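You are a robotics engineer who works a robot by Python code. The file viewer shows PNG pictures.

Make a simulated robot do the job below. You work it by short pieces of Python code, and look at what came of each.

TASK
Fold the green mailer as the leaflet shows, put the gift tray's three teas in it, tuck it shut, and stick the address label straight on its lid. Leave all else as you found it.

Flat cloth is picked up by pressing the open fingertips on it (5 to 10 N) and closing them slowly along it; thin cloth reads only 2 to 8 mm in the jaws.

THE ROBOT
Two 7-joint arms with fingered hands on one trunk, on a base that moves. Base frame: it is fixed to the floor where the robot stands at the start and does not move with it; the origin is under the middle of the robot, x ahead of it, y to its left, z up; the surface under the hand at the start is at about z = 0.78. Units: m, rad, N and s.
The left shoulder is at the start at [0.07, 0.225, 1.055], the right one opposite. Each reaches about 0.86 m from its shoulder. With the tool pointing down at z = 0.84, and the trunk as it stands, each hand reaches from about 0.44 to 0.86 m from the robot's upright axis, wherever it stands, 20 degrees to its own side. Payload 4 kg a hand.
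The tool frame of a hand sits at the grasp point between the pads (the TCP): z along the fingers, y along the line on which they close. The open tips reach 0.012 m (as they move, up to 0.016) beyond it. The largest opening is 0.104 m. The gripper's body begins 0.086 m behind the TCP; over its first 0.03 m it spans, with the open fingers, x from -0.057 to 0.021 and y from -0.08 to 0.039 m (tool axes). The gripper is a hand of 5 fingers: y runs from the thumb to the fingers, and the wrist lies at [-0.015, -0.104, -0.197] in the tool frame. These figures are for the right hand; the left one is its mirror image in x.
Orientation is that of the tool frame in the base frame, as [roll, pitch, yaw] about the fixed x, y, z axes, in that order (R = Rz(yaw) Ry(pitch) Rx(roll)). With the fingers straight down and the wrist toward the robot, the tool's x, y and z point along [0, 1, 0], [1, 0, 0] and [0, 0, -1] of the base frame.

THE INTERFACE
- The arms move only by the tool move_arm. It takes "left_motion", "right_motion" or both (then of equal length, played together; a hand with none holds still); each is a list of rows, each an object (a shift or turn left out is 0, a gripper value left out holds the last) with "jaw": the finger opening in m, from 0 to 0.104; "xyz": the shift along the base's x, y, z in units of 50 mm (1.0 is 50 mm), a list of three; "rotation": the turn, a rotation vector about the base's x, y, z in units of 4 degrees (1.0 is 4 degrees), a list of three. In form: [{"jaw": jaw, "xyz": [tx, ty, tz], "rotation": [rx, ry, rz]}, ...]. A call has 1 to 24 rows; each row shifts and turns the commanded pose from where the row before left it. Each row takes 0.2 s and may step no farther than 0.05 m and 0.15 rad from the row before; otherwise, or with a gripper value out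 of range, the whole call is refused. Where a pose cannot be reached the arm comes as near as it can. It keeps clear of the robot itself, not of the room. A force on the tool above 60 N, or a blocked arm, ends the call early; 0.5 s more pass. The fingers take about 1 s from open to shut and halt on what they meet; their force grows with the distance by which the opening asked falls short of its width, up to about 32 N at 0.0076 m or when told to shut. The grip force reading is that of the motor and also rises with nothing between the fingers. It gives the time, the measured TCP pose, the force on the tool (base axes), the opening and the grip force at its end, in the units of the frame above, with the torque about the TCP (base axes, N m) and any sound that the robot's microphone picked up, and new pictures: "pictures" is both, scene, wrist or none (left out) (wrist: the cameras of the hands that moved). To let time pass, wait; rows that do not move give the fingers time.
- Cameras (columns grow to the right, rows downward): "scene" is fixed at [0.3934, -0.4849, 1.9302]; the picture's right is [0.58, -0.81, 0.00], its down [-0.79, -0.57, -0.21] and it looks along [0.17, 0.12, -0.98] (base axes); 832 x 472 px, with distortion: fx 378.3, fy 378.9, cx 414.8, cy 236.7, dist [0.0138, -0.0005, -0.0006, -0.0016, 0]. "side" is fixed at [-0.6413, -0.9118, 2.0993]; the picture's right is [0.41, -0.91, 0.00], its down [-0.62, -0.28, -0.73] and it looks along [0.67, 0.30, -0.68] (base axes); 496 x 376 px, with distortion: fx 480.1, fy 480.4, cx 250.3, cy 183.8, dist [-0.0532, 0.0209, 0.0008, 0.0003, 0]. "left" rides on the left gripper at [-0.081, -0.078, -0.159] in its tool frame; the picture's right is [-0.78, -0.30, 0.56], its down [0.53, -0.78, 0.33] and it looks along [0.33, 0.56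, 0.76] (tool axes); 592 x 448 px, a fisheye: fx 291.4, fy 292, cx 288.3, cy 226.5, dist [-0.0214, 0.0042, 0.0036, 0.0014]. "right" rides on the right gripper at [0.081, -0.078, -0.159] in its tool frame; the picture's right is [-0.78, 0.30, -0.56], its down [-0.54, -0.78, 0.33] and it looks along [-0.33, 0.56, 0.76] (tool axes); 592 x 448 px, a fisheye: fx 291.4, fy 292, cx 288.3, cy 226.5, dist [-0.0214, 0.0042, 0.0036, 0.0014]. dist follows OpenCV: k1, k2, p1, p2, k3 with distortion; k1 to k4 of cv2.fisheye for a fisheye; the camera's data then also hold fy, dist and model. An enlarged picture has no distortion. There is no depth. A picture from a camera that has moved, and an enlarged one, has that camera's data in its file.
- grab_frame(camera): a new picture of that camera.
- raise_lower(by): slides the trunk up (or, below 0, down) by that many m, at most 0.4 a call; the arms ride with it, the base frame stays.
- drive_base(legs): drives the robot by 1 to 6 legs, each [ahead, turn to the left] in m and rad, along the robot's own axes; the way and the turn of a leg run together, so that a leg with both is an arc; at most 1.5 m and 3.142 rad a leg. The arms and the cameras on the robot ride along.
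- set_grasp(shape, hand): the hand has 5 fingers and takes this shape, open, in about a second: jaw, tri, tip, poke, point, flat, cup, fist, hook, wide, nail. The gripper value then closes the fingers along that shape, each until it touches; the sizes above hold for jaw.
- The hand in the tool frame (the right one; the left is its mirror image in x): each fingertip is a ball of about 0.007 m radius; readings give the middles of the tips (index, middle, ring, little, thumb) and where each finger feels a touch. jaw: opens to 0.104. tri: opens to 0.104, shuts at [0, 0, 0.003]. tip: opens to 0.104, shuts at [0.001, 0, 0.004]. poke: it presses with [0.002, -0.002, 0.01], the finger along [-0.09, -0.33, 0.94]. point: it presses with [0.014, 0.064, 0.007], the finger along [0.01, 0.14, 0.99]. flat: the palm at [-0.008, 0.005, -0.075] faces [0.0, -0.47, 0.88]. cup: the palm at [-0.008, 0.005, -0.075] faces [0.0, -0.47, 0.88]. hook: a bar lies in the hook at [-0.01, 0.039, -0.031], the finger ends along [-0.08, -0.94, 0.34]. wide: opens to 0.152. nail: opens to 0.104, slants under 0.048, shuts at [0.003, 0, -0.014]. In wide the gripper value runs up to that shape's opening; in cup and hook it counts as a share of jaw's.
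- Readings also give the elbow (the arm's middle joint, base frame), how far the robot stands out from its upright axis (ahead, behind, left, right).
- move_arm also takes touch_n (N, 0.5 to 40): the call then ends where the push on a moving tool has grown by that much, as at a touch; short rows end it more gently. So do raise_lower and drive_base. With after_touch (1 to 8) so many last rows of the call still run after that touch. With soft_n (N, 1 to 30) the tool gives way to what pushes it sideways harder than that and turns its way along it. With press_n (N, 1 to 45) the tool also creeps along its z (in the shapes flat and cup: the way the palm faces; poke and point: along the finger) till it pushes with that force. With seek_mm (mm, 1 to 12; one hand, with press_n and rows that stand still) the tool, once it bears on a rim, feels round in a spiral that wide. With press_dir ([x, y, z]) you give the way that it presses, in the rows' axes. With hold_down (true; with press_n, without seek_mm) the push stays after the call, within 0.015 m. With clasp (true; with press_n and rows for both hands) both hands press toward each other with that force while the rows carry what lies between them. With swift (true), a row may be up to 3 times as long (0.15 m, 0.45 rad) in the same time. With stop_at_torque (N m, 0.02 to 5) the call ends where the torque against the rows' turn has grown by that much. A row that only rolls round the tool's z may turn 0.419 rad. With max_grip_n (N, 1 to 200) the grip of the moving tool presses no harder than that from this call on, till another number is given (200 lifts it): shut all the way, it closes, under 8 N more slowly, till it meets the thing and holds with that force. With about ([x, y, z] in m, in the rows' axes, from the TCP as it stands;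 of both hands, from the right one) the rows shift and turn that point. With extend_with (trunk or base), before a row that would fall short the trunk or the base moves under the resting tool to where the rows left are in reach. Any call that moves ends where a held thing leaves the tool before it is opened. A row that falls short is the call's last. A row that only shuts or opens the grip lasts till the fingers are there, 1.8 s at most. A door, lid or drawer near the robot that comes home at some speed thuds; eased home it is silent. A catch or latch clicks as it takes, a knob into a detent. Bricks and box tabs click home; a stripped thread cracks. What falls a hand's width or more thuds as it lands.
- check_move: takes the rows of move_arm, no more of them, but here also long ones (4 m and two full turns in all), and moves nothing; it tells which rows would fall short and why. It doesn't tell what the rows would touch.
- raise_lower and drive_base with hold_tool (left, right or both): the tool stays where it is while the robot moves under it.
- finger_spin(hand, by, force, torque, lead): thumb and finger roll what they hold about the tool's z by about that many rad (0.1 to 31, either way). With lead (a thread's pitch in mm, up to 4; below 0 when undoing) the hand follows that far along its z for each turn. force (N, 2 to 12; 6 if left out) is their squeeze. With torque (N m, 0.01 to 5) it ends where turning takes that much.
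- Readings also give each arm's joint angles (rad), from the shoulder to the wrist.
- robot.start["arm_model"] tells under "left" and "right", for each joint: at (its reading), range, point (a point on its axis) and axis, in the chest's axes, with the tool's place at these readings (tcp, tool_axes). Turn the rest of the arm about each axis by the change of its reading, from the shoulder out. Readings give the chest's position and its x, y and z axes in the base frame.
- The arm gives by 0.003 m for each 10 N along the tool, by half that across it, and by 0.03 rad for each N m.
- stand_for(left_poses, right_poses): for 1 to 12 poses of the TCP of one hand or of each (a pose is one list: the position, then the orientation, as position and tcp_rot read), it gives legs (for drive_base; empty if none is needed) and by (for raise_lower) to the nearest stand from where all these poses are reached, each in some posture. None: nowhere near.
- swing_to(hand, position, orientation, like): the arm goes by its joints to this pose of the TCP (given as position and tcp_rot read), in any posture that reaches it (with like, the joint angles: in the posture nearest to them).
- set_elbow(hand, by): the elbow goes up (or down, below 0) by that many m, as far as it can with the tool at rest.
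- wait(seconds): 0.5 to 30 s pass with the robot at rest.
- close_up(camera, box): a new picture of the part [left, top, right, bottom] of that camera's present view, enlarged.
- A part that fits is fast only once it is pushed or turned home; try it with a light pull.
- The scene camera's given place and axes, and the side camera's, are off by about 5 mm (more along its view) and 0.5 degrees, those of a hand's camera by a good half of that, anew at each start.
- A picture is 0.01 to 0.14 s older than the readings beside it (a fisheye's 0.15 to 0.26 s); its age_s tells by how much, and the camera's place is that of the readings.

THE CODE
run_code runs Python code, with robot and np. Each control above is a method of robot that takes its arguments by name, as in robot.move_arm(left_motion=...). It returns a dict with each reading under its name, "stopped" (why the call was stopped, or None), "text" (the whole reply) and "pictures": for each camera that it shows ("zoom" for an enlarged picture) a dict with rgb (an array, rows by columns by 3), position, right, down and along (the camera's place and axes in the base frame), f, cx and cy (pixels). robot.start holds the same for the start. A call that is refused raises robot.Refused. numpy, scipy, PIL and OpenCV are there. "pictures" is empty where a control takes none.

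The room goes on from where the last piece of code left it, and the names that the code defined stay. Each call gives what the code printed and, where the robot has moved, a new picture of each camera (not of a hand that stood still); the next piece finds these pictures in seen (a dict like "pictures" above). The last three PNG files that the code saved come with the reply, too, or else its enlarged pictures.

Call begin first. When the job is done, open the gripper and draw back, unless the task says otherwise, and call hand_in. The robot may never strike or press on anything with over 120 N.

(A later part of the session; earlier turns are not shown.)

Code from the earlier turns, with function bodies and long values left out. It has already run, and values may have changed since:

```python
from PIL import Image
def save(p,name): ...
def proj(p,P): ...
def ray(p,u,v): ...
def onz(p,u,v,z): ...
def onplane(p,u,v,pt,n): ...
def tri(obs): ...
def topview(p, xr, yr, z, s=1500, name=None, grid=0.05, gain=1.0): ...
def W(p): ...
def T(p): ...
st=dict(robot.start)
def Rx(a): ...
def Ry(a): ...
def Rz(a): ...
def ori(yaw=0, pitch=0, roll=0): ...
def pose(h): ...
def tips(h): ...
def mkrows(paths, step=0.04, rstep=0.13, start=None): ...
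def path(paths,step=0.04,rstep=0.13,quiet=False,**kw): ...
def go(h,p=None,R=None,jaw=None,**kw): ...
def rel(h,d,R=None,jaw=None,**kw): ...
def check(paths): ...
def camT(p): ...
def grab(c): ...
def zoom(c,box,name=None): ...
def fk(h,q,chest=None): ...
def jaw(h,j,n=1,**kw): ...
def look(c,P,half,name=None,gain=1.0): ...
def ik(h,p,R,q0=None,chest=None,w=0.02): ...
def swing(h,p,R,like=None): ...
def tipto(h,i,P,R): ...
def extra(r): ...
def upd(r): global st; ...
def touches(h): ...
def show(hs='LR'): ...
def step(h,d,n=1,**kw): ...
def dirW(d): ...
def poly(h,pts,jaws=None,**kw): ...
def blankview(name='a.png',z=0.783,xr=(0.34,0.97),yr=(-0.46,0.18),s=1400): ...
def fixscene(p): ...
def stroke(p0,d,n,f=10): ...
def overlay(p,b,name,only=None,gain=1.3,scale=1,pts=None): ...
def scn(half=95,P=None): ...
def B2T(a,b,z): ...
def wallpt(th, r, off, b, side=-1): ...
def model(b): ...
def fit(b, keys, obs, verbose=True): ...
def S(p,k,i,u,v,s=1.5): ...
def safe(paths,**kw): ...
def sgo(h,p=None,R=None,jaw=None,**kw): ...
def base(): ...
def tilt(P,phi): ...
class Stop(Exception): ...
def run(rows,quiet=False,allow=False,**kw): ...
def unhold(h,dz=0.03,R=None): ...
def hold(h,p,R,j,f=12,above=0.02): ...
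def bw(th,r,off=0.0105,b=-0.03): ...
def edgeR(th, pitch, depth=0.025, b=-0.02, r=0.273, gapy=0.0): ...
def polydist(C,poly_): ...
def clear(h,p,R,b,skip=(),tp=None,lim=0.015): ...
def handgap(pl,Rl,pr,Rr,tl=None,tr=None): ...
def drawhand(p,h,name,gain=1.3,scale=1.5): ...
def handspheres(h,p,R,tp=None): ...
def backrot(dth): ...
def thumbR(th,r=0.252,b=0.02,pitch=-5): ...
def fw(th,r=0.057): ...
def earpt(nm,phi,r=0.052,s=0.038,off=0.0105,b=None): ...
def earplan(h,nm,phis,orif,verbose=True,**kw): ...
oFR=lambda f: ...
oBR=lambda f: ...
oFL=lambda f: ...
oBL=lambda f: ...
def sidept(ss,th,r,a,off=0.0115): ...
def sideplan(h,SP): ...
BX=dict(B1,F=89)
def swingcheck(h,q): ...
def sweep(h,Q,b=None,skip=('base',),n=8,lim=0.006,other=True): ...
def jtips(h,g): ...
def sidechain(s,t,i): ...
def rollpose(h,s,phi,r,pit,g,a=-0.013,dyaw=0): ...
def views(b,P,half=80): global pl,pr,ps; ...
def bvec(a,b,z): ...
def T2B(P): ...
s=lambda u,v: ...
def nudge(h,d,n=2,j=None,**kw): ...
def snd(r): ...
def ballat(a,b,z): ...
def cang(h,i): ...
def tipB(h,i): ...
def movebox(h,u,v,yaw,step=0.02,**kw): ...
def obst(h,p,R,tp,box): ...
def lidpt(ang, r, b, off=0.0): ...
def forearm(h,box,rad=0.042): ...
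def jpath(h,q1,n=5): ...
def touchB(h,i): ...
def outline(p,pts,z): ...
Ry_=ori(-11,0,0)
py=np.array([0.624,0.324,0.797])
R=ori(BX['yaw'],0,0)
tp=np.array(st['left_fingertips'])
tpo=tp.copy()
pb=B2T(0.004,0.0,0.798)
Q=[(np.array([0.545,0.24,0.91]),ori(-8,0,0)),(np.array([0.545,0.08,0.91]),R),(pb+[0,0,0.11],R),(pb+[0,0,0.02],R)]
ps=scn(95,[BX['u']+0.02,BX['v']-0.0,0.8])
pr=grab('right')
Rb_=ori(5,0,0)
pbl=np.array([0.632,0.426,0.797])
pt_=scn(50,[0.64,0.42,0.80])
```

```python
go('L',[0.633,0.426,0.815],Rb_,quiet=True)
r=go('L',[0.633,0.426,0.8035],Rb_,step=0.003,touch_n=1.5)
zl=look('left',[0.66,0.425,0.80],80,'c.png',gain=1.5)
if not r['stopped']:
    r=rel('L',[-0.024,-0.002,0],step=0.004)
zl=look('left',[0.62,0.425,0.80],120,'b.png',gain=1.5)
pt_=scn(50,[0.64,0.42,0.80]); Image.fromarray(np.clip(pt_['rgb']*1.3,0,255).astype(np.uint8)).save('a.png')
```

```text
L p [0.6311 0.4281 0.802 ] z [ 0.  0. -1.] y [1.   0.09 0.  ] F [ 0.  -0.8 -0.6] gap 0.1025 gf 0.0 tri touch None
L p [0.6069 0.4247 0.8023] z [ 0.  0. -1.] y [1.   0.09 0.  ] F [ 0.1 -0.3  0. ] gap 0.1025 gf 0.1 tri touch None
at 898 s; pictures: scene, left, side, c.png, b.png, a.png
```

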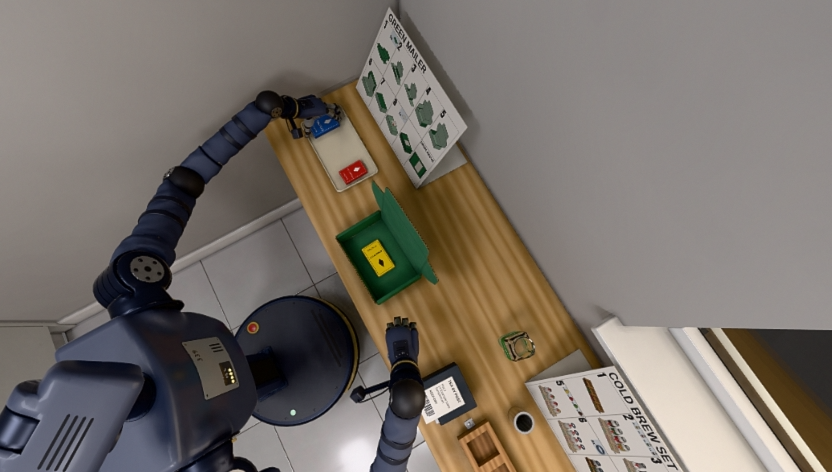

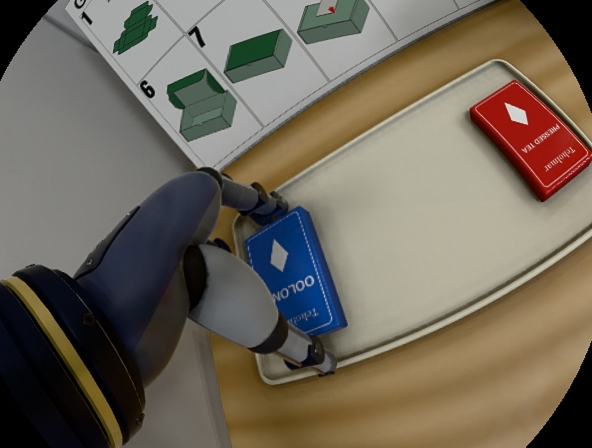

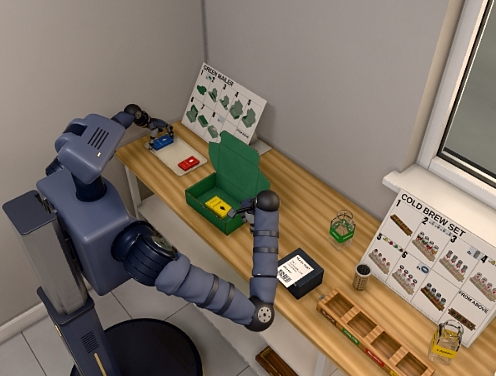

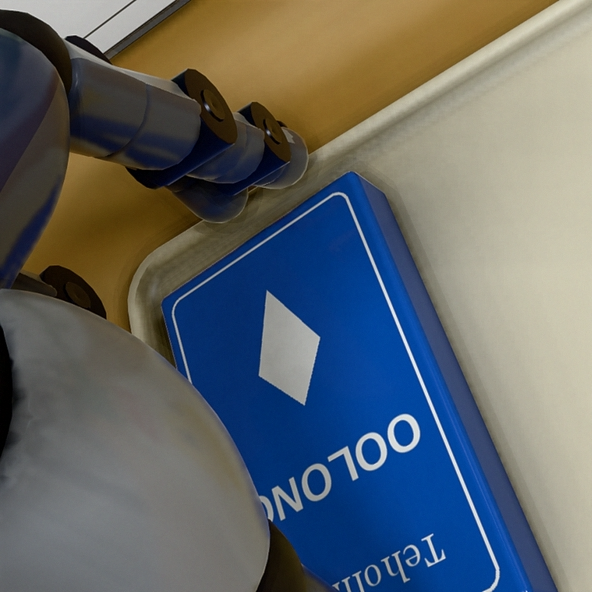

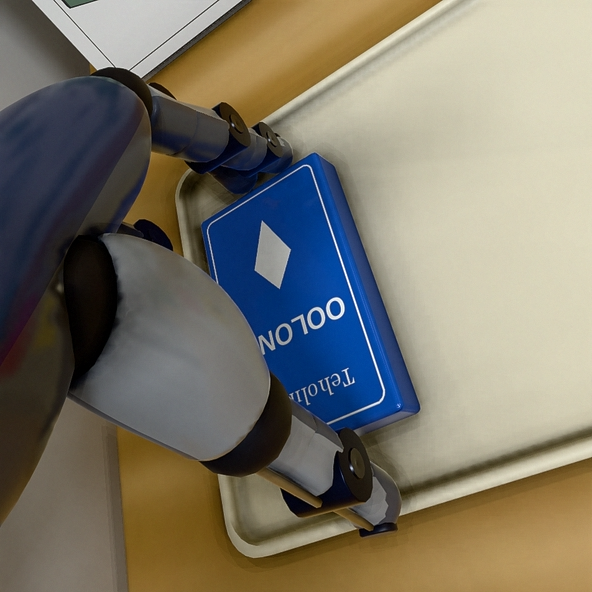

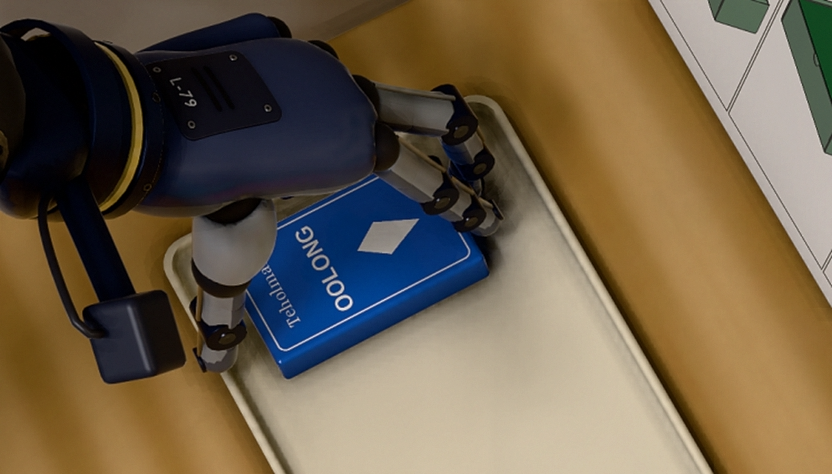

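```python
go('L',[0.629,0.424,0.803],Rb_,step=0.005,quiet=True)
go('L',[0.622,0.424,0.803],Rb_,0.099,step=0.004)
r=rel('L',[0,0,-0.004],step=0.002,touch_n=1.5)
if r['stopped']: nudge('L',[0,0,0.0015],2)
jaw('L',0.0,max_grip_n=10)
zl=look('left',[0.62,0.425,0.80],120,'b.png',gain=1.5)
rel('L',[0,-0.003,0.03],step=0.008)
rel('L',[0,-0.01,0.07])
```

```text
L p [0.6225 0.4253 0.801 ] z [ 0.  0. -1.] y [1.   0.09 0.  ] F [-0.5 -0.2 -0.2] gap 0.0966 gf 0.1 tri touch None
L p [0.6218 0.4251 0.7972] z [ 0.  0. -1.] y [1.   0.09 0.  ] F [ 0.2 -0.2  0.9] gap 0.0957 gf 0.0 tri touch None
L p [0.6221 0.425  0.797 ] z [ 0.  0. -1.] y [1.   0.09 0.  ] F [-0.1 -0.4 -0.4] gap 0.09 gf 10.4 tri touch [[-0.0077, 0.0464, 0.001], [0.0088, 0.0472, 0.0036], None, None, [-0.0002, -0.0453, 0.0003]]
L p [0.6223 0.4224 0.8279] z [ 0.  0. -1.] y [1.   0.09 0.  ] F [ 1.2  0.2 -0.7] gap 0.0899 gf 10.2 tri touch [[-0.0084, 0.0452, 0.0], [0.0091, 0.0471, 0.0031], None, None, [-0.0002, -0.0449, 0.0002]]
L p [0.6222 0.4132 0.8989] z [ 0.  0. -1.] y [1.   0.09 0.  ] F [ 0.2 -0.5 -0.2] gap 0.0899 gf 9.5 tri touch [[-0.0093, 0.0463, -0.0002], [0.0091, 0.0465, 0.0044], None, None, [0.0009, -0.0452, 0.0]]
at 904 s; pictures: scene, left, side, b.png
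```

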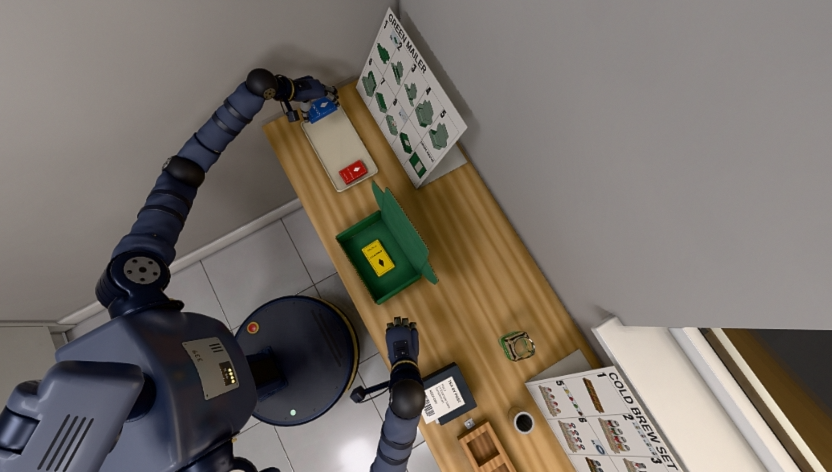

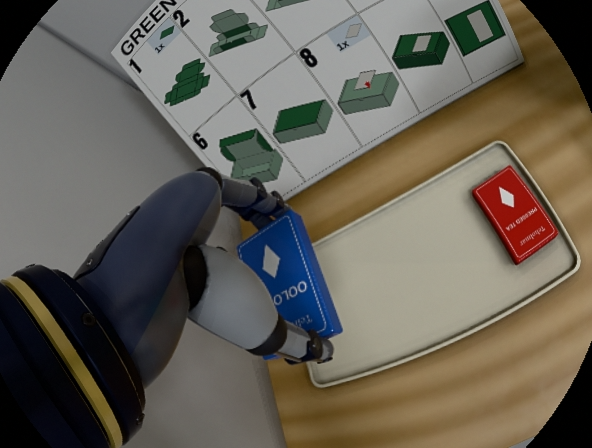

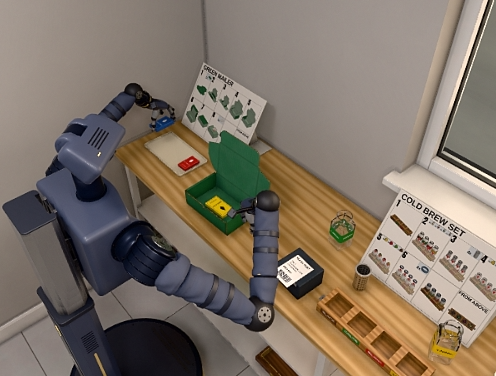

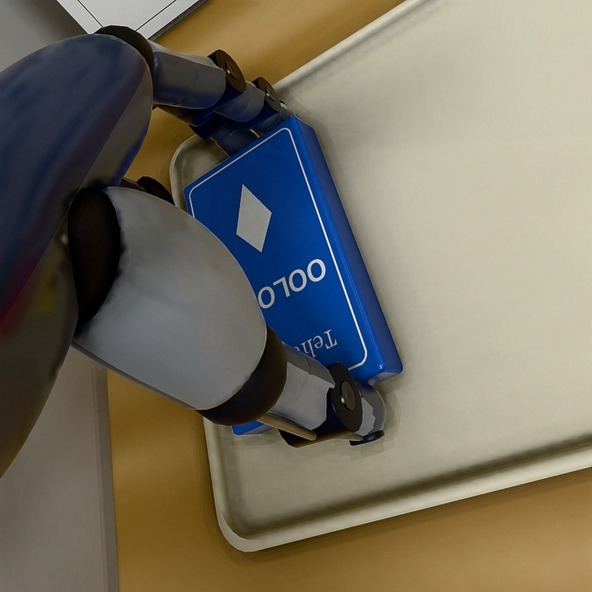

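```python
ps=scn(95,[BX['u']+0.02,BX['v']-0.0,0.8]); overlay(ps,BX,'a.png',scale=1.5)
R=ori(BX['yaw']-90,0,0);pb=B2T(0.0,0.0,0.797+0.016)
Q=[(np.array([0.56,0.28,0.91]),ori(-25,0,0)),(np.array([0.54,0.14,0.91]),ori(-65,0,0)),(np.array([0.545,0.02,0.91]),R),(pb+[0,0,0.09],R),(pb+[0,0,0.015],R)]
print(sweep('L',Q,lim=0.012))
safe({'L':Q[:4]},step=0.03,rstep=0.1)
safe({'L':Q[4:]},step=0.015)
ps=scn(70,[BX['u'],BX['v'],0.8]); overlay(ps,BX,'c.png',scale=1.5,only=['base'])
z=look('right',B2T(0,0,0.81),70,'b.png',gain=1.3)
```

```text
{}
L p [ 0.5671 -0.0567  0.9025] z [ 0.01 -0.   -1.  ] y [ 0.06 -1.    0.  ] F [-0.2  0.5 -0.1] gap 0.0899 gf 10.3 tri touch [[-0.0096, 0.046, -0.0005], [0.0084, 0.0473, 0.0039], None, None, [0.0005, -0.0446, 0.0]]
L p [ 0.5586 -0.0564  0.8264] z [-0.01  0.   -1.  ] y [ 0.07 -1.   -0.  ] F [-0.1 -0.3  0. ] gap 0.0893 gf 10.3 tri touch [[-0.0093, 0.0461, 0.0], [0.0087, 0.0456, 0.004], None, None, [0.0006, -0.0453, -0.0003]]
at 910 s; pictures: scene, left, side, a.png, c.png, b.png
```

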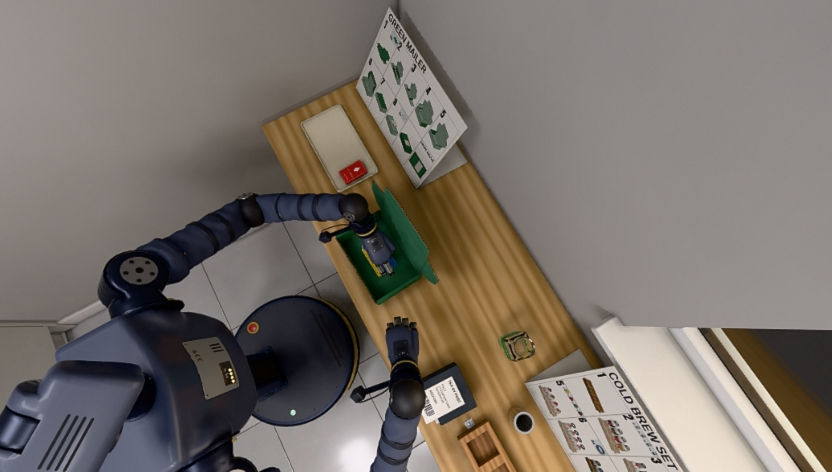

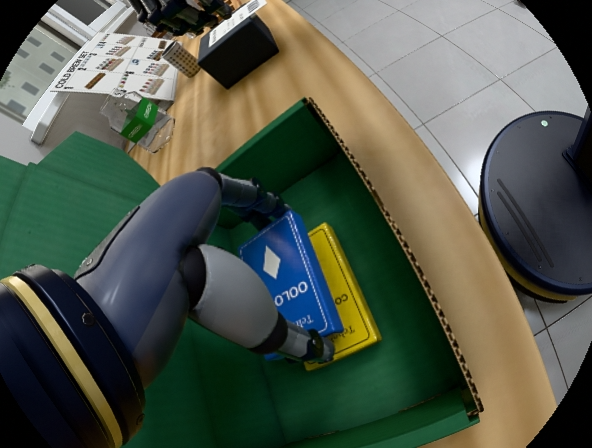

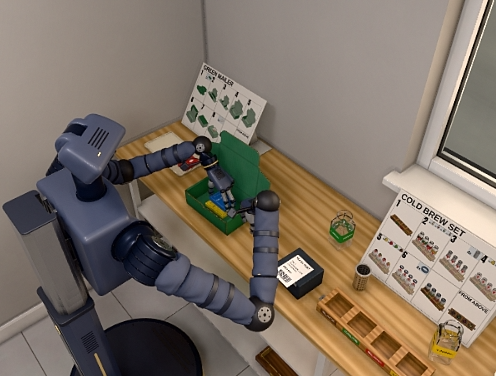

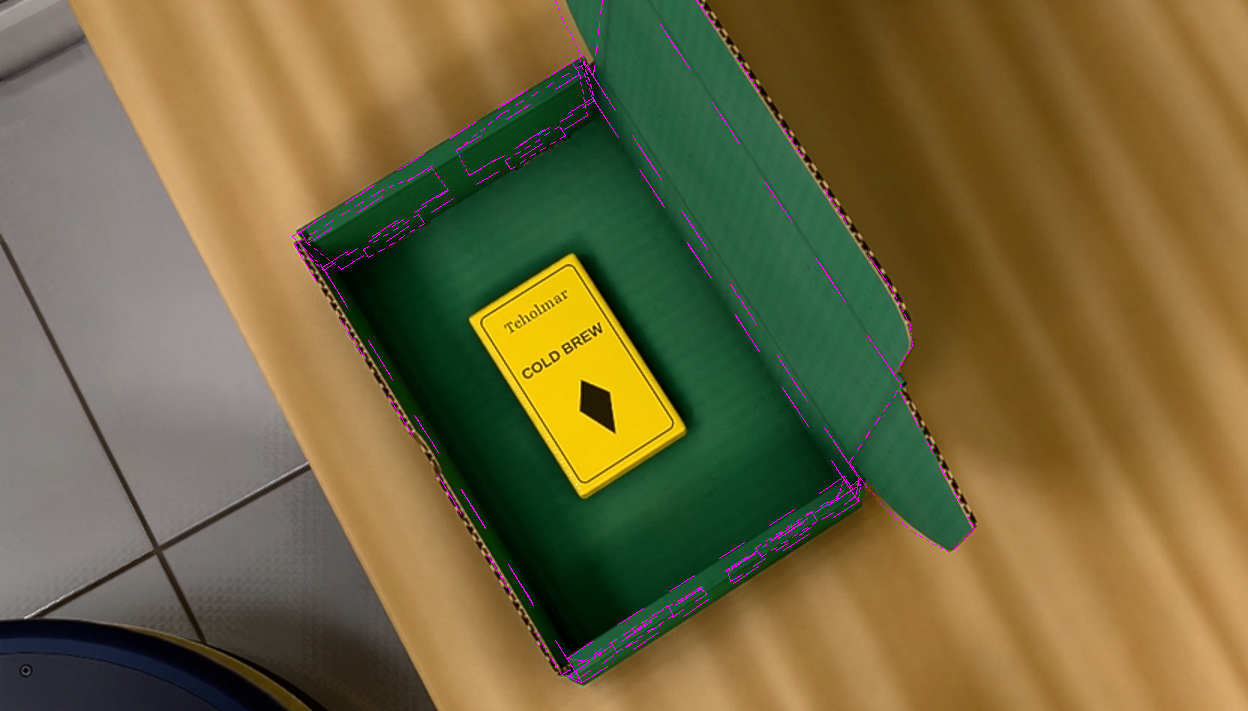

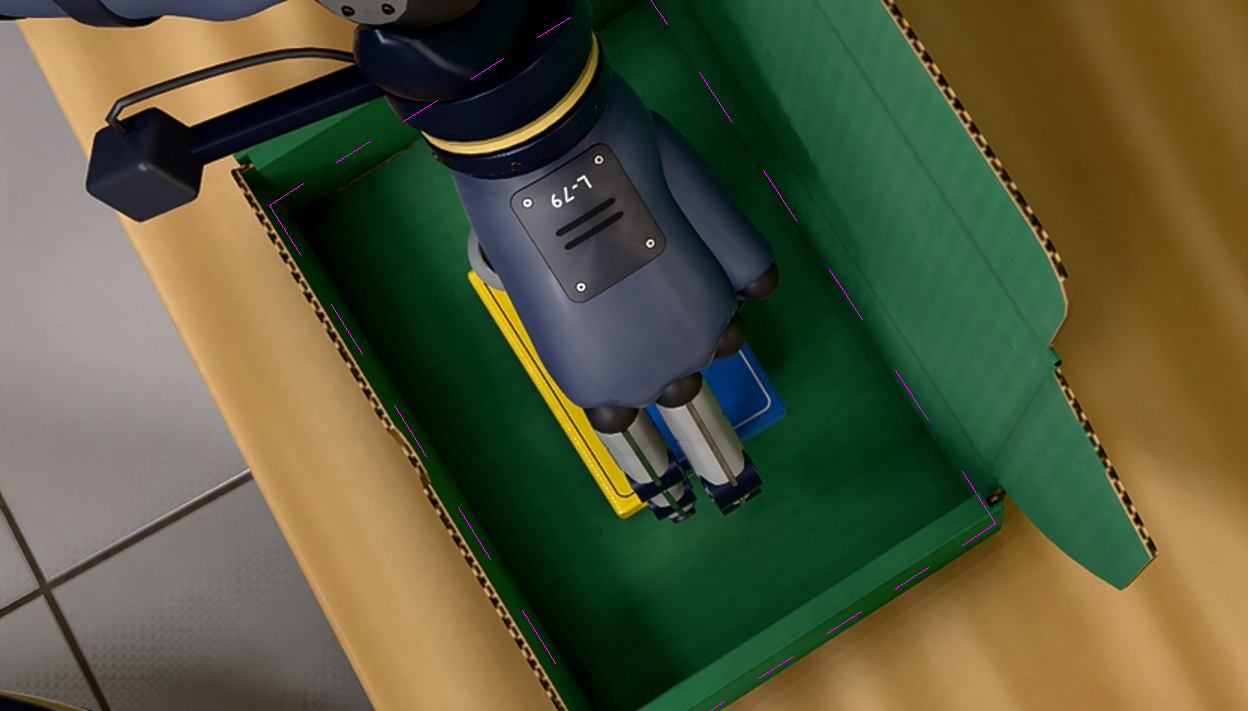

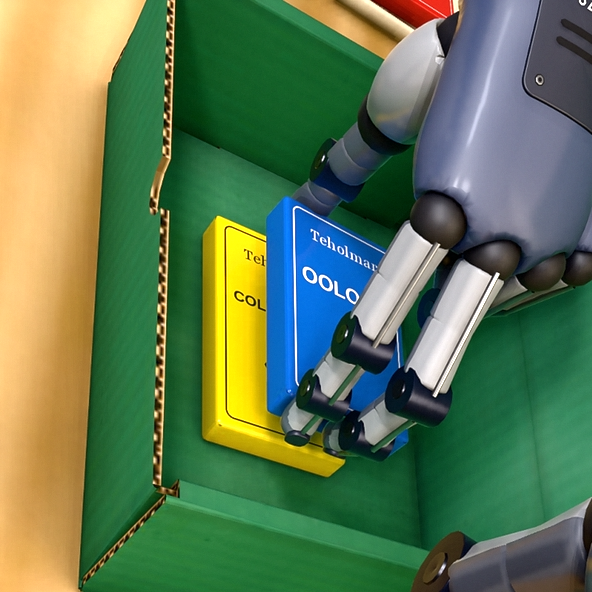

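```python
cb=T2B(onz(ps,*s(785,411),0.831));cy=T2B(onz(ps,*s(622,512),0.799));print(cb,cy)
da=(cy[0]+0.028)-(cb[0]-0.027);db=(cy[1]+0.0475)-(cb[1]+0.045);print(da,db)
rel('L',bvec(da,db,0),quiet=True)
r=rel('L',[0,0,-0.022],step=0.003,touch_n=2)
jaw('L',0.102)
rel('L',[0,0,0.04],step=0.012,quiet=True);rel('L',[-0.005,0,0.06],quiet=True)
Rr_=ori(4,0,0);prd=np.array([0.622,0.239,0.797])
safe({'L':[(np.array([0.54,0.04,0.915]),R),(np.array([0.54,0.17,0.91]),ori(-40,0,0)),(prd+[-0.03,0,0.09],Rr_,0.094),(prd+[0,0,0.025],Rr_,0.094)]},rstep=0.1)
zl=look('left',[0.622,0.239,0.80],120,'b.png',gain=1.3)
ps=scn(120,[0.6,0.1,0.8]); overlay(ps,BX,'a.png',scale=1.5,only=['base'])
```

```text
[ 0.03386818 -0.05039323  0.048     ] [-0.02896477 -0.04453097  0.016     ]
-0.007832949488429164 0.00836225624431429
  >> stopped in row 8 (left hand): the force on the tool changed by as much as was asked; the commanded pose now lies on the row's line, as far along as the tool got
L p [ 0.5508 -0.0477  0.8093] z [-0. -0. -1.] y [ 0.07 -1.    0.  ] F [-1.  -0.7  0.2] gap 0.089 gf 9.9 tri touch [[-0.0095, 0.0462, -0.0005], [0.0094, 0.0463, 0.0044], None, None, [-0.0002, -0.0462, 0.0]]
L p [ 0.5509 -0.0478  0.809 ] z [-0.01 -0.   -1.  ] y [ 0.07 -1.    0.  ] F [-0.2 -0.5  0.3] gap 0.097 gf 0.1 tri touch None
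L p [0.6197 0.241  0.8244] z [ 0.  0. -1.] y [1.   0.07 0.  ] F [ 0.3 -0.1 -0.5] gap 0.0938 gf 0.0 tri touch None
at 925 s; pictures: scene, left, side, b.png, a.png
```

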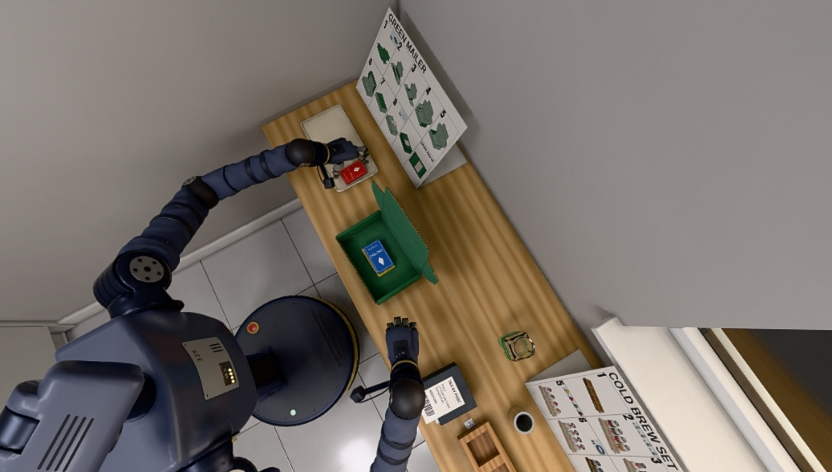

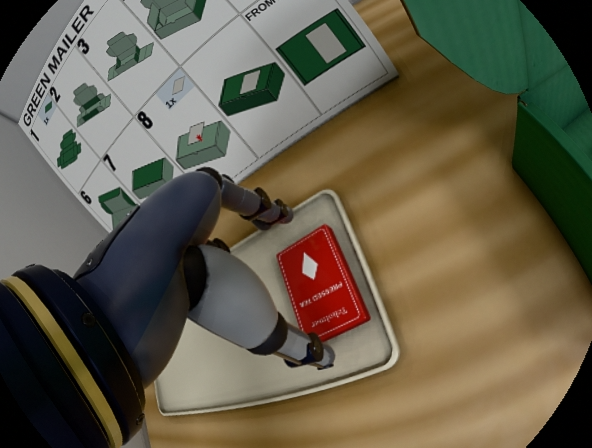

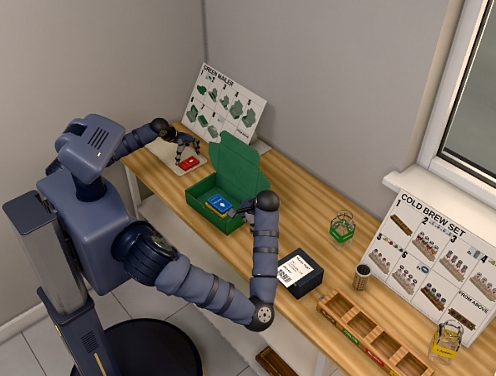

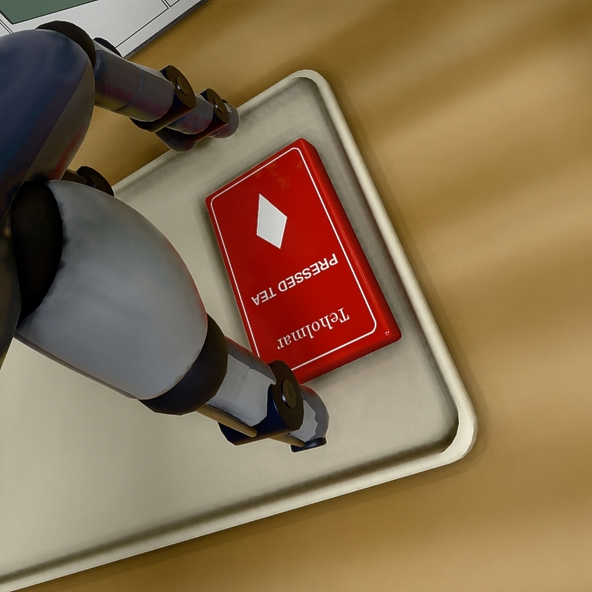

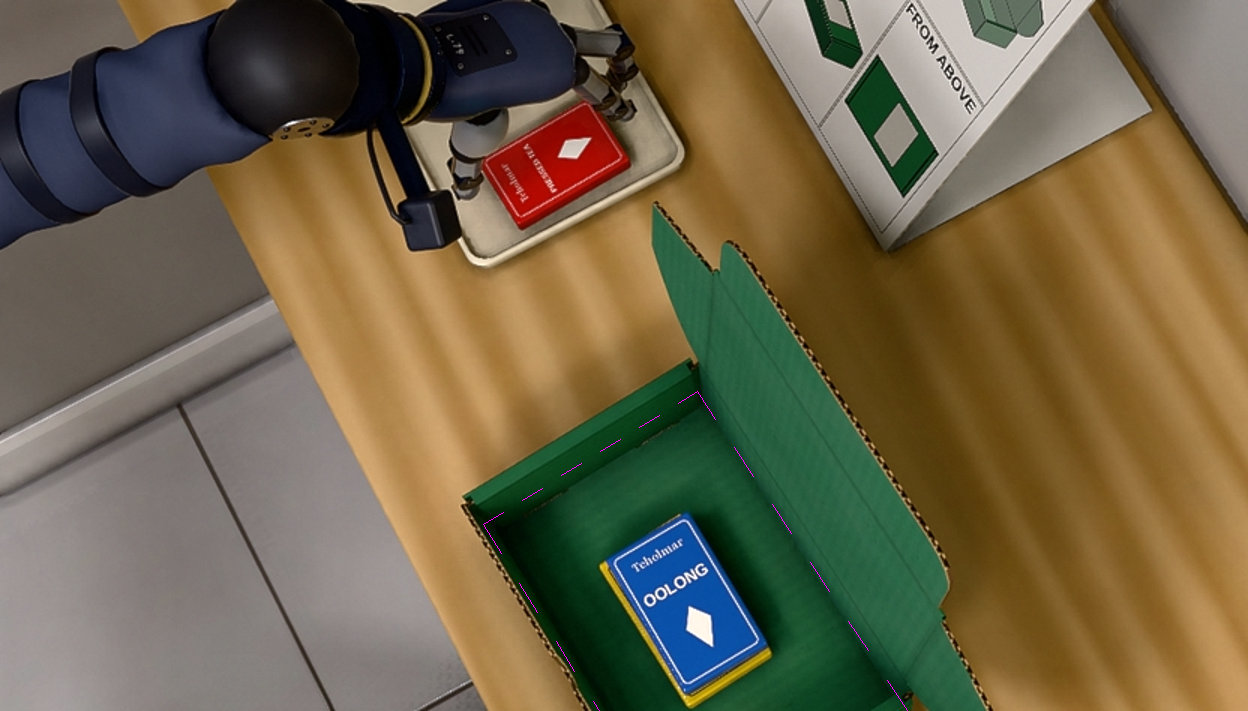

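```python
P=[onz(zl,*q,0.797) for q in [(206,199),(302,139),(389,331)]];c=(P[0]+P[2])/2;print(c)
prd=np.array([0.6215,c[1]-0.002,0.798])
go('L',prd+[0,0,0.012],Rr_,0.092,quiet=True)
r=go('L',prd,Rr_,step=0.003,touch_n=1.5)
if r['stopped']: nudge('L',[0,0,0.002],2)
jaw('L',0.0,max_grip_n=10);zg=pose('L')[0][2]
rel('L',[0,0,0.03],step=0.008);rel('L',[-0.02,0,0.08],quiet=True)
pb=B2T(-0.001,0.004,zg+0.032)
Q=[(np.array([0.545,0.17,0.915]),ori(-40,0,0)),(np.array([0.545,0.03,0.915]),R),(pb+[0,0,0.08],R),(pb+[0,0,0.014],R)]
print(sweep('L',Q,lim=0.012))
safe({'L':Q[:3]},step=0.03,rstep=0.1)
safe({'L':Q[3:]},step=0.015)
ps=scn(70,[BX['u'],BX['v'],0.8]); overlay(ps,BX,'c.png',scale=1.5,only=['base'])
z=look('right',B2T(0,0,0.81),70,'b.png',gain=1.3)
```

```text
[0.62185438 0.23720134 0.797     ]
L p [0.6224 0.2354 0.7954] z [-0. -0. -1.] y [ 1.    0.07 -0.  ] F [-0.3  0.1  0.7] gap 0.0925 gf 0.0 tri touch None
L p [0.6224 0.2352 0.7956] z [ 0.  0. -1.] y [1.   0.07 0.  ] F [-0.  -1.1 -0.6] gap 0.0753 gf 9.7 tri touch [[-0.0085, 0.0395, 0.0037], [0.0099, 0.0415, 0.0058], None, None, [0.0001, -0.0389, 0.003]]
L p [0.6226 0.2363 0.8243] z [-0. -0. -1.] y [ 1.    0.07 -0.  ] F [-0.4 -0.3 -0.7] gap 0.0768 gf 9.9 tri touch [[-0.0094, 0.041, 0.0043], [0.009, 0.0416, 0.0048], None, None, [0.0004, -0.0387, 0.0033]]
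{}
L p [ 0.5617 -0.0534  0.9062] z [ 0.    0.01 -1.  ] y [ 0.06 -1.   -0.01] F [-0.4 -0.4 -0.4] gap 0.0765 gf 9.9 tri touch [[-0.0094, 0.0403, 0.0035], [0.0095, 0.0398, 0.0042], None, None, [0.0004, -0.0399, 0.0029]]
L p [ 0.5629 -0.0504  0.8435] z [-0. -0. -1.] y [ 0.07 -1.    0.  ] F [ 0.3 -0.6 -1.2] gap 0.0765 gf 10.0 tri touch [[-0.009, 0.0396, 0.004], [0.009, 0.0411, 0.0041], None, None, [-0.0004, -0.0388, 0.0031]]
at 937 s; pictures: scene, left, side, c.png, b.png
```

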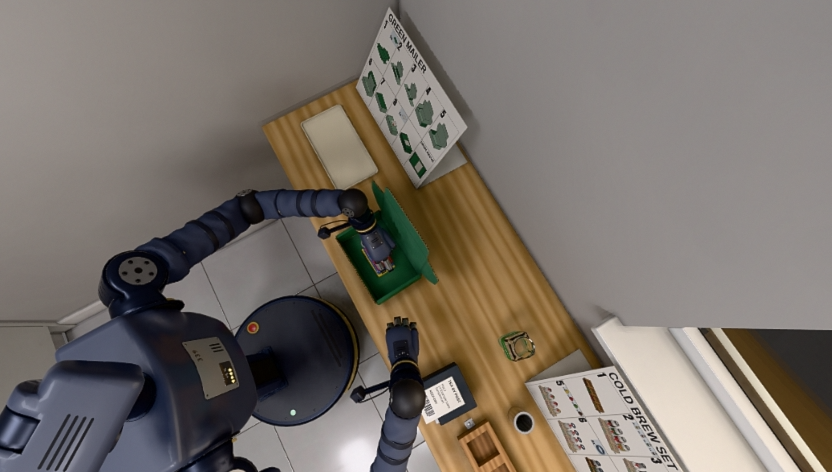

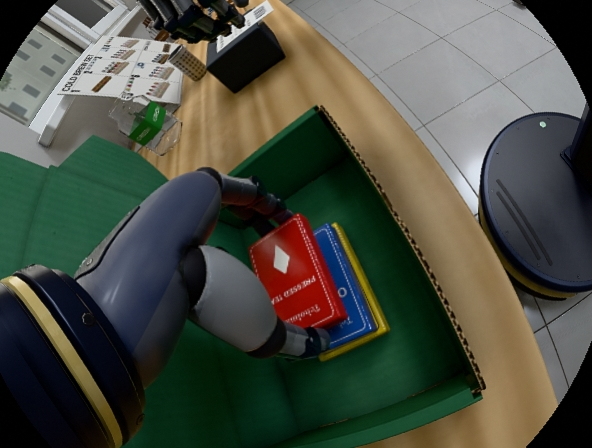

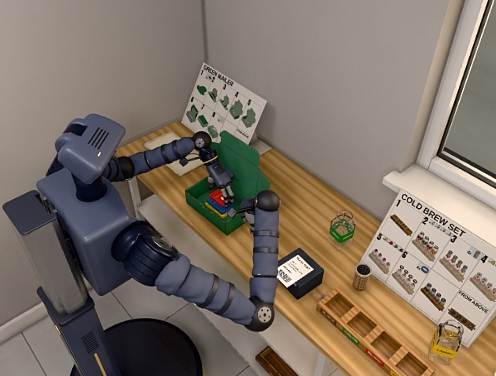

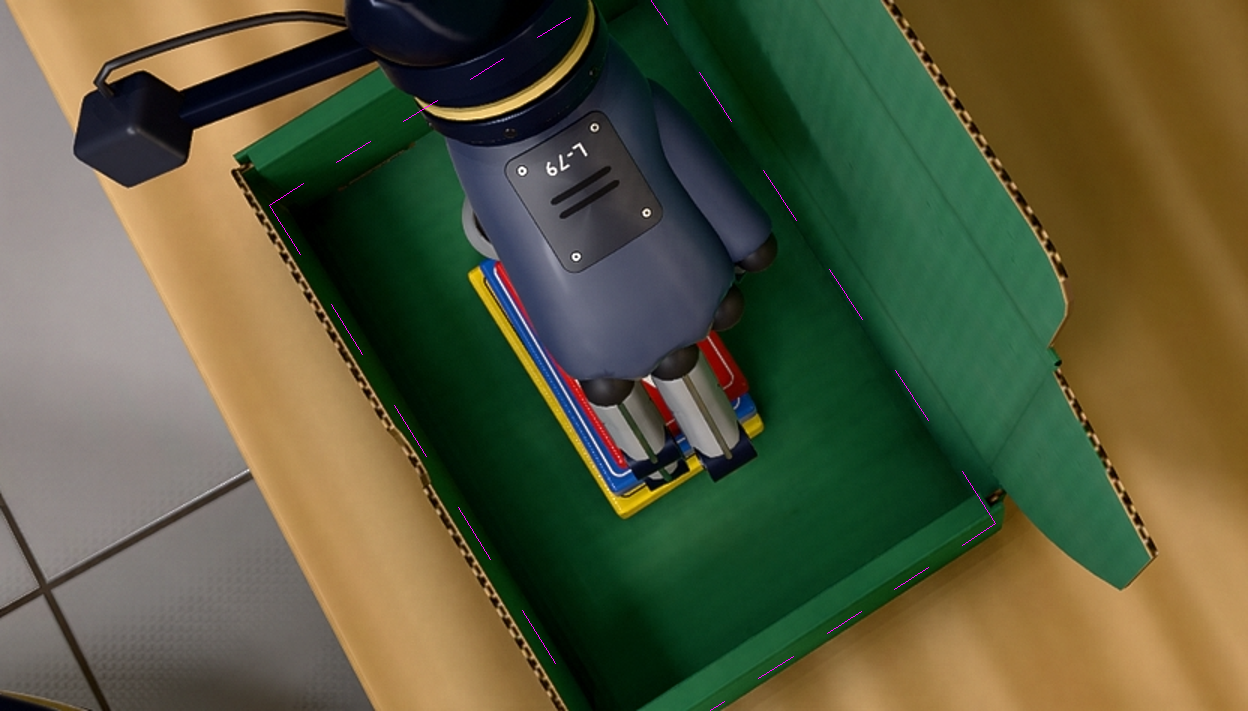

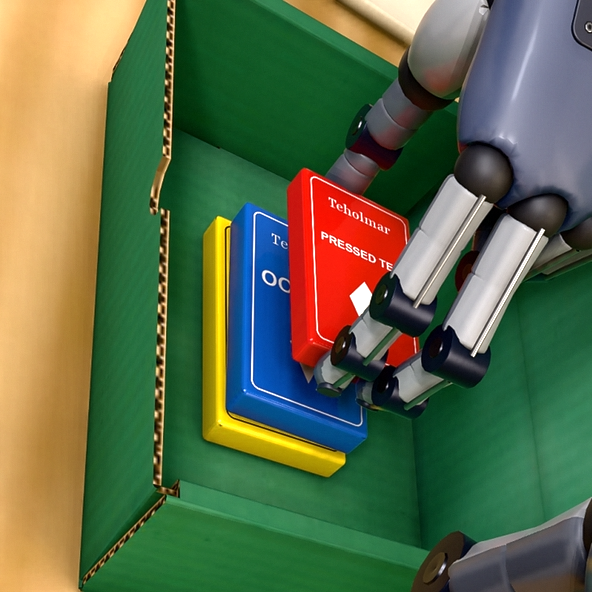

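```python
rel('L',bvec(-0.003,-0.001,0),quiet=True)
r=rel('L',[0,0,-0.024],step=0.003,touch_n=1.5)
nudge('L',[0,0,0.001],1,quiet=True)
jaw('L',0.094,max_grip_n=200)
rel('L',[0,0,0.03],step=0.012,quiet=True);rel('L',[-0.005,0,0.06],quiet=True)
safe({'L':[(np.array([0.54,0.06,0.93]),R),(np.array([0.53,0.20,0.92]),ori(-50,10,0))]})
ps=scn(95,[BX['u']+0.02,BX['v']-0.0,0.8]); overlay(ps,BX,'a.png',scale=1.5)
z=zoom('scene',[352,60,442,190]);Image.fromarray(np.clip(z['rgb']*1.25,0,255).astype(np.uint8)).rotate(62,expand=True,resample=Image.BICUBIC).save('b.png')
```

```text
>> stopped in row 8 (left hand): the force on the tool changed by as much as was asked; the commanded pose now lies on the row's line, as far along as the tool got
L p [ 0.5594 -0.0526  0.8249] z [-0.  0. -1.] y [ 0.07 -1.   -0.  ] F [ 0.1 -0.   0. ] gap 0.0762 gf 9.8 tri touch [[-0.0093, 0.0404, 0.0042], [0.0089, 0.0402, 0.0041], None, None, [0.0005, -0.0404, 0.0027]]
L p [ 0.5597 -0.051   0.8252] z [-0. -0. -1.] y [ 0.07 -1.    0.  ] F [-0.2 -0.5  0.5] gap 0.0942 gf 0.0 tri touch None
L p [0.5285 0.2007 0.9184] z [ 0.12 -0.13 -0.98] y [ 0.64 -0.75  0.18] F [-0.1 -0.   0.5] gap 0.0943 gf 0.0 tri touch None
at 946 s; pictures: scene, left, side, a.png, b.png
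```

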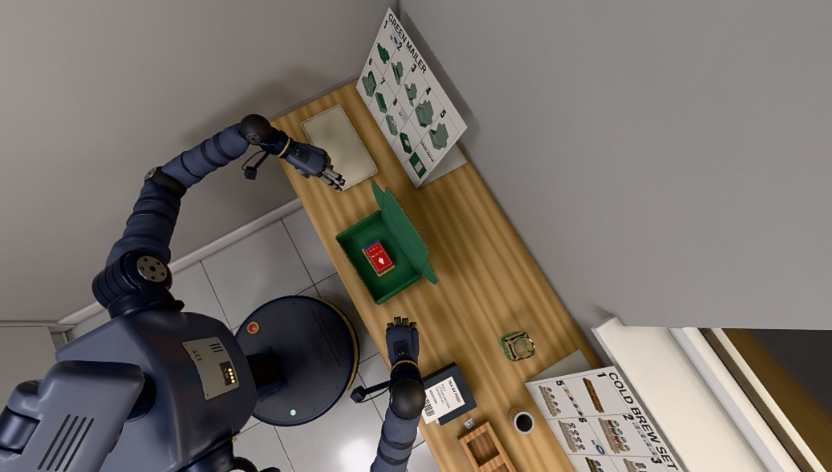

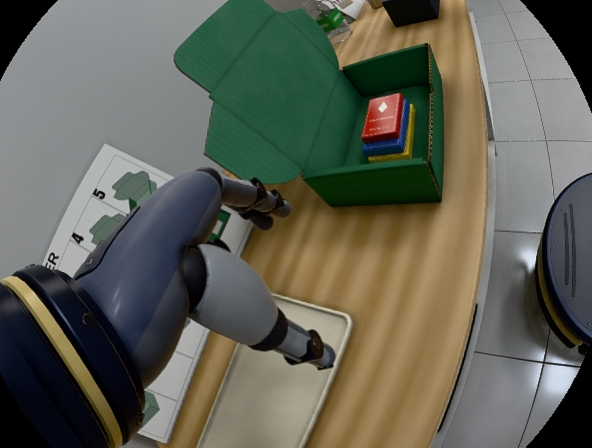

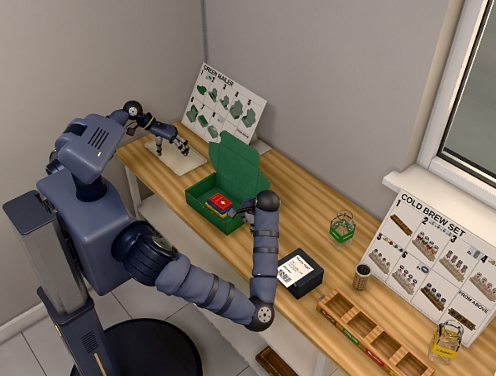

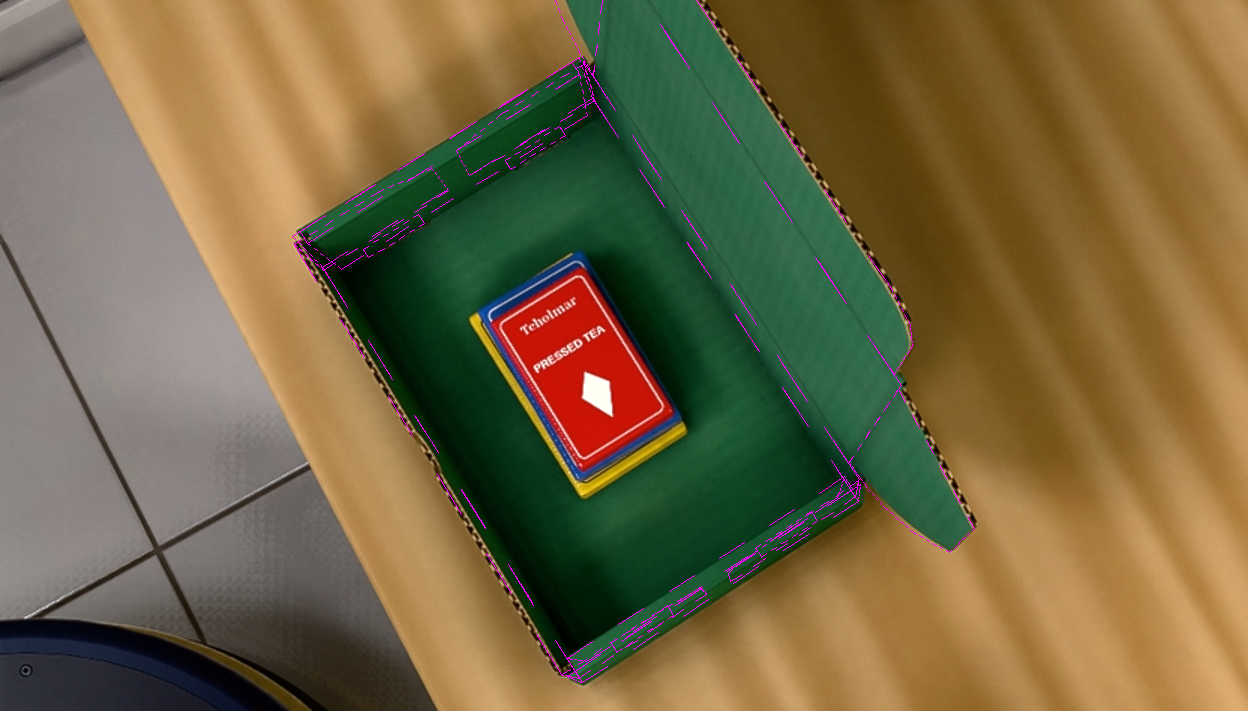

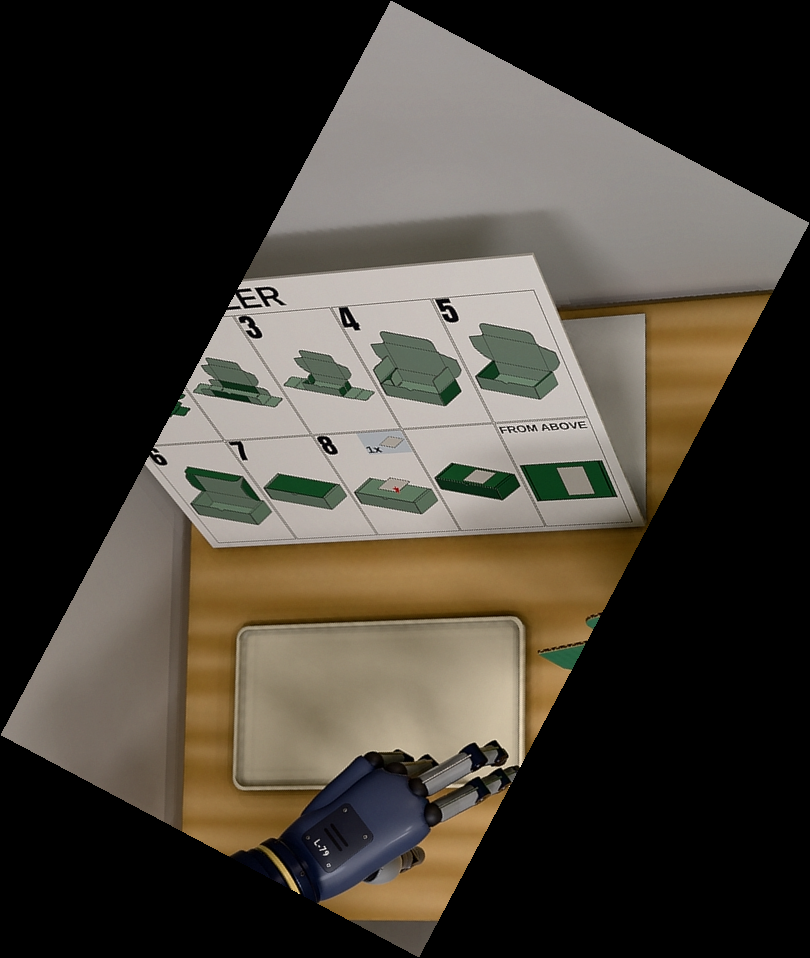

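```python
r=upd(robot.raise_lower(by=0.08));extra(r);base()
r=upd(robot.set_grasp(shape='jaw',hand='left'));jaw('L',0.03,quiet=True)
obs=[S(ps,'F',1,296,244),S(ps,'F',2,561,674),S(ps,'B',2,861,481),S(ps,'sL',2,297,232),S(ps,'sL',1,581,60),S(ps,'sR',3,582,683),S(ps,'sR',0,861,505),S(ps,'fR',5,974,523),S(ps,'fR',4,950,550),S(ps,'lid',2,901,383),S(ps,'tuck',(4,3),790,137)]
BX.update(fit(BX,['u','v','yaw','F','B','lid','tuck'],obs))
def wallhold(h,a=-0.03,z=0.022,f=12,grip=28,db=0.0):
    ss=1 if h=='L' else -1;R=ori(-ss*90+BX['yaw'],0);p=B2T(a,ss*0.113+db,0.783+z)
    Q=[(p+[0,0,0.09],R,0.03),(p,R,0.03)]
    print(sweep(h,Q,lim=0.004))
    safe({h:Q[:1]},quiet=True);safe({h:Q[1:]},step=0.015,quiet=True)
    jaw(h,0.0,max_grip_n=grip)
    run({h:[{}]*3},press_n=f,hold_down=True,press_dir=[0,0,-1])
wallhold('L',db=0.001)
def tuckpt(lid,tau,r,b,off=0.0):
    # lid: lean from vertical (+ forward); tau: tuck's fold; off: outward normal offset
    l=np.radians(lid);t=np.radians(lid+tau)
    return B2T(0.0755-0.1444*np.sin(l)-r*np.sin(t)+off*np.cos(t),b,0.783+0.0665+0.1444*np.cos(l)+r*np.cos(t)+off*np.sin(t))
L0=BX['B']+BX['lid']-90;print(L0)
Rt=ori(BX['yaw'],12);pt=tuckpt(L0,0,0.037,-0.01)-Rt@np.array([0,0,0.003])
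Q=[(np.array([0.52,-0.22,1.04]),ori(35,20),0.04),(pt+[-0.03,-0.02,0.07],ori(BX['yaw']+5,20),0.04),(pt+[0.006,0,0.045],Rt,0.04),(pt,Rt,0.04)]
print(sweep('R',Q))
TP=[(10,40),(25,58),(40,70),(60,74),(80,77),(95,80),(108,84)]
QT=[(tuckpt(L0,t,0.037,-0.01)-ori(BX['yaw'],pi)@np.array([0,0,0.003]),ori(BX['yaw'],pi),0.0) for t,pi in TP]
for (t,pi),q in zip(TP,QT): print(t,pi,np.round(q[0],3),clear('R',q[0],q[1],dict(BX,tuck=t),tp=jtips('R',0.005),lim=0.008),handgap(*pose('L'),q[0],q[1],tr=jtips('R',0.005)))
check({'R':Q+QT});
```

```text
robot [ 0.03  -0.143] 1.1 chest z 1.2246
{'u': 0.5635, 'v': -0.0556, 'yaw': 3.6, 'F': 88.3, 'B': 89.3, 'lid': -8.1, 'tuck': 0.6} res [-0.3  0.9  0.4  0.3 -0.2  0.   0.1  0.8  0.2 -1.6 -0.4  0.1  0.8  1.
  0.5  0.6  0.3  0.1  0.   1.8  0.2 -0.3 -2.1 -0.1 -0.1 -1.1  0.   0.4
 -1.  -0.   0. ]
{}
L p [0.5266 0.0584 0.8063] z [ 0. -0. -1.] y [ 0.06 -1.    0.  ] F [-0.4 -0.4 -0.2] gap 0.0017 gf 28.0 jaw touch [[-0.007, 0.004, 0.0039], [0.0094, 0.0023, 0.0039], [0.0256, 0.0014, -0.0015], [0.0412, 0.0002, -0.0129], [-0.0008, -0.0054, 0.0037]]
  >> left_still pressing with: 12
L p [0.528  0.0569 0.8051] z [ 0. -0. -1.] y [ 0.06 -1.    0.  ] F [-3.7  0.8 12.1] gap 0.0024 gf 27.6 jaw touch [[-0.0083, 0.0029, 0.0042], [0.0115, 0.0025, 0.0024], [0.0273, 0.0014, -0.0002], [0.041, 0.0, -0.0114], [-0.0013, -0.0072, 0.0022]]
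-8.83375786790269
{}
10 40 [ 0.659 -0.06   1.031] [('tuck', 'tip3', -7)] ('wrist', 'cam', 132)
25 58 [ 0.649 -0.06   1.029] [('tuck', 'tip3', -5)] ('cam', 'cam', 104)
40 70 [ 0.64  -0.061  1.025] [('tuck', 'tip3', -6)] ('cam', 'cam', 86)
60 74 [ 0.63  -0.061  1.016] [('tuck', 'tip3', -3)] ('cam', 'cam', 82)
80 77 [ 0.624 -0.062  1.005] [('tuck', 'tip4', -4)] ('palm', 'cam', 81)
95 80 [ 0.622 -0.062  0.995] [('tuck', 'tip4', -4)] ('palm', 'cam', 71)
108 84 [ 0.622 -0.062  0.987] [('tuck', 'tip4', -5)] ('palm', 'cam', 58)
CHECK every row is in reach
right fingertips at the last pose, as now bent (base frame): [[0.547, -0.316, 1.011], [0.541, -0.332, 1.011], [0.531, -0.345, 1.011], [0.515, -0.355, 1.014], [0.539, -0.319, 0.956]]
at 957 s; pictures: scene, right, left, side
```

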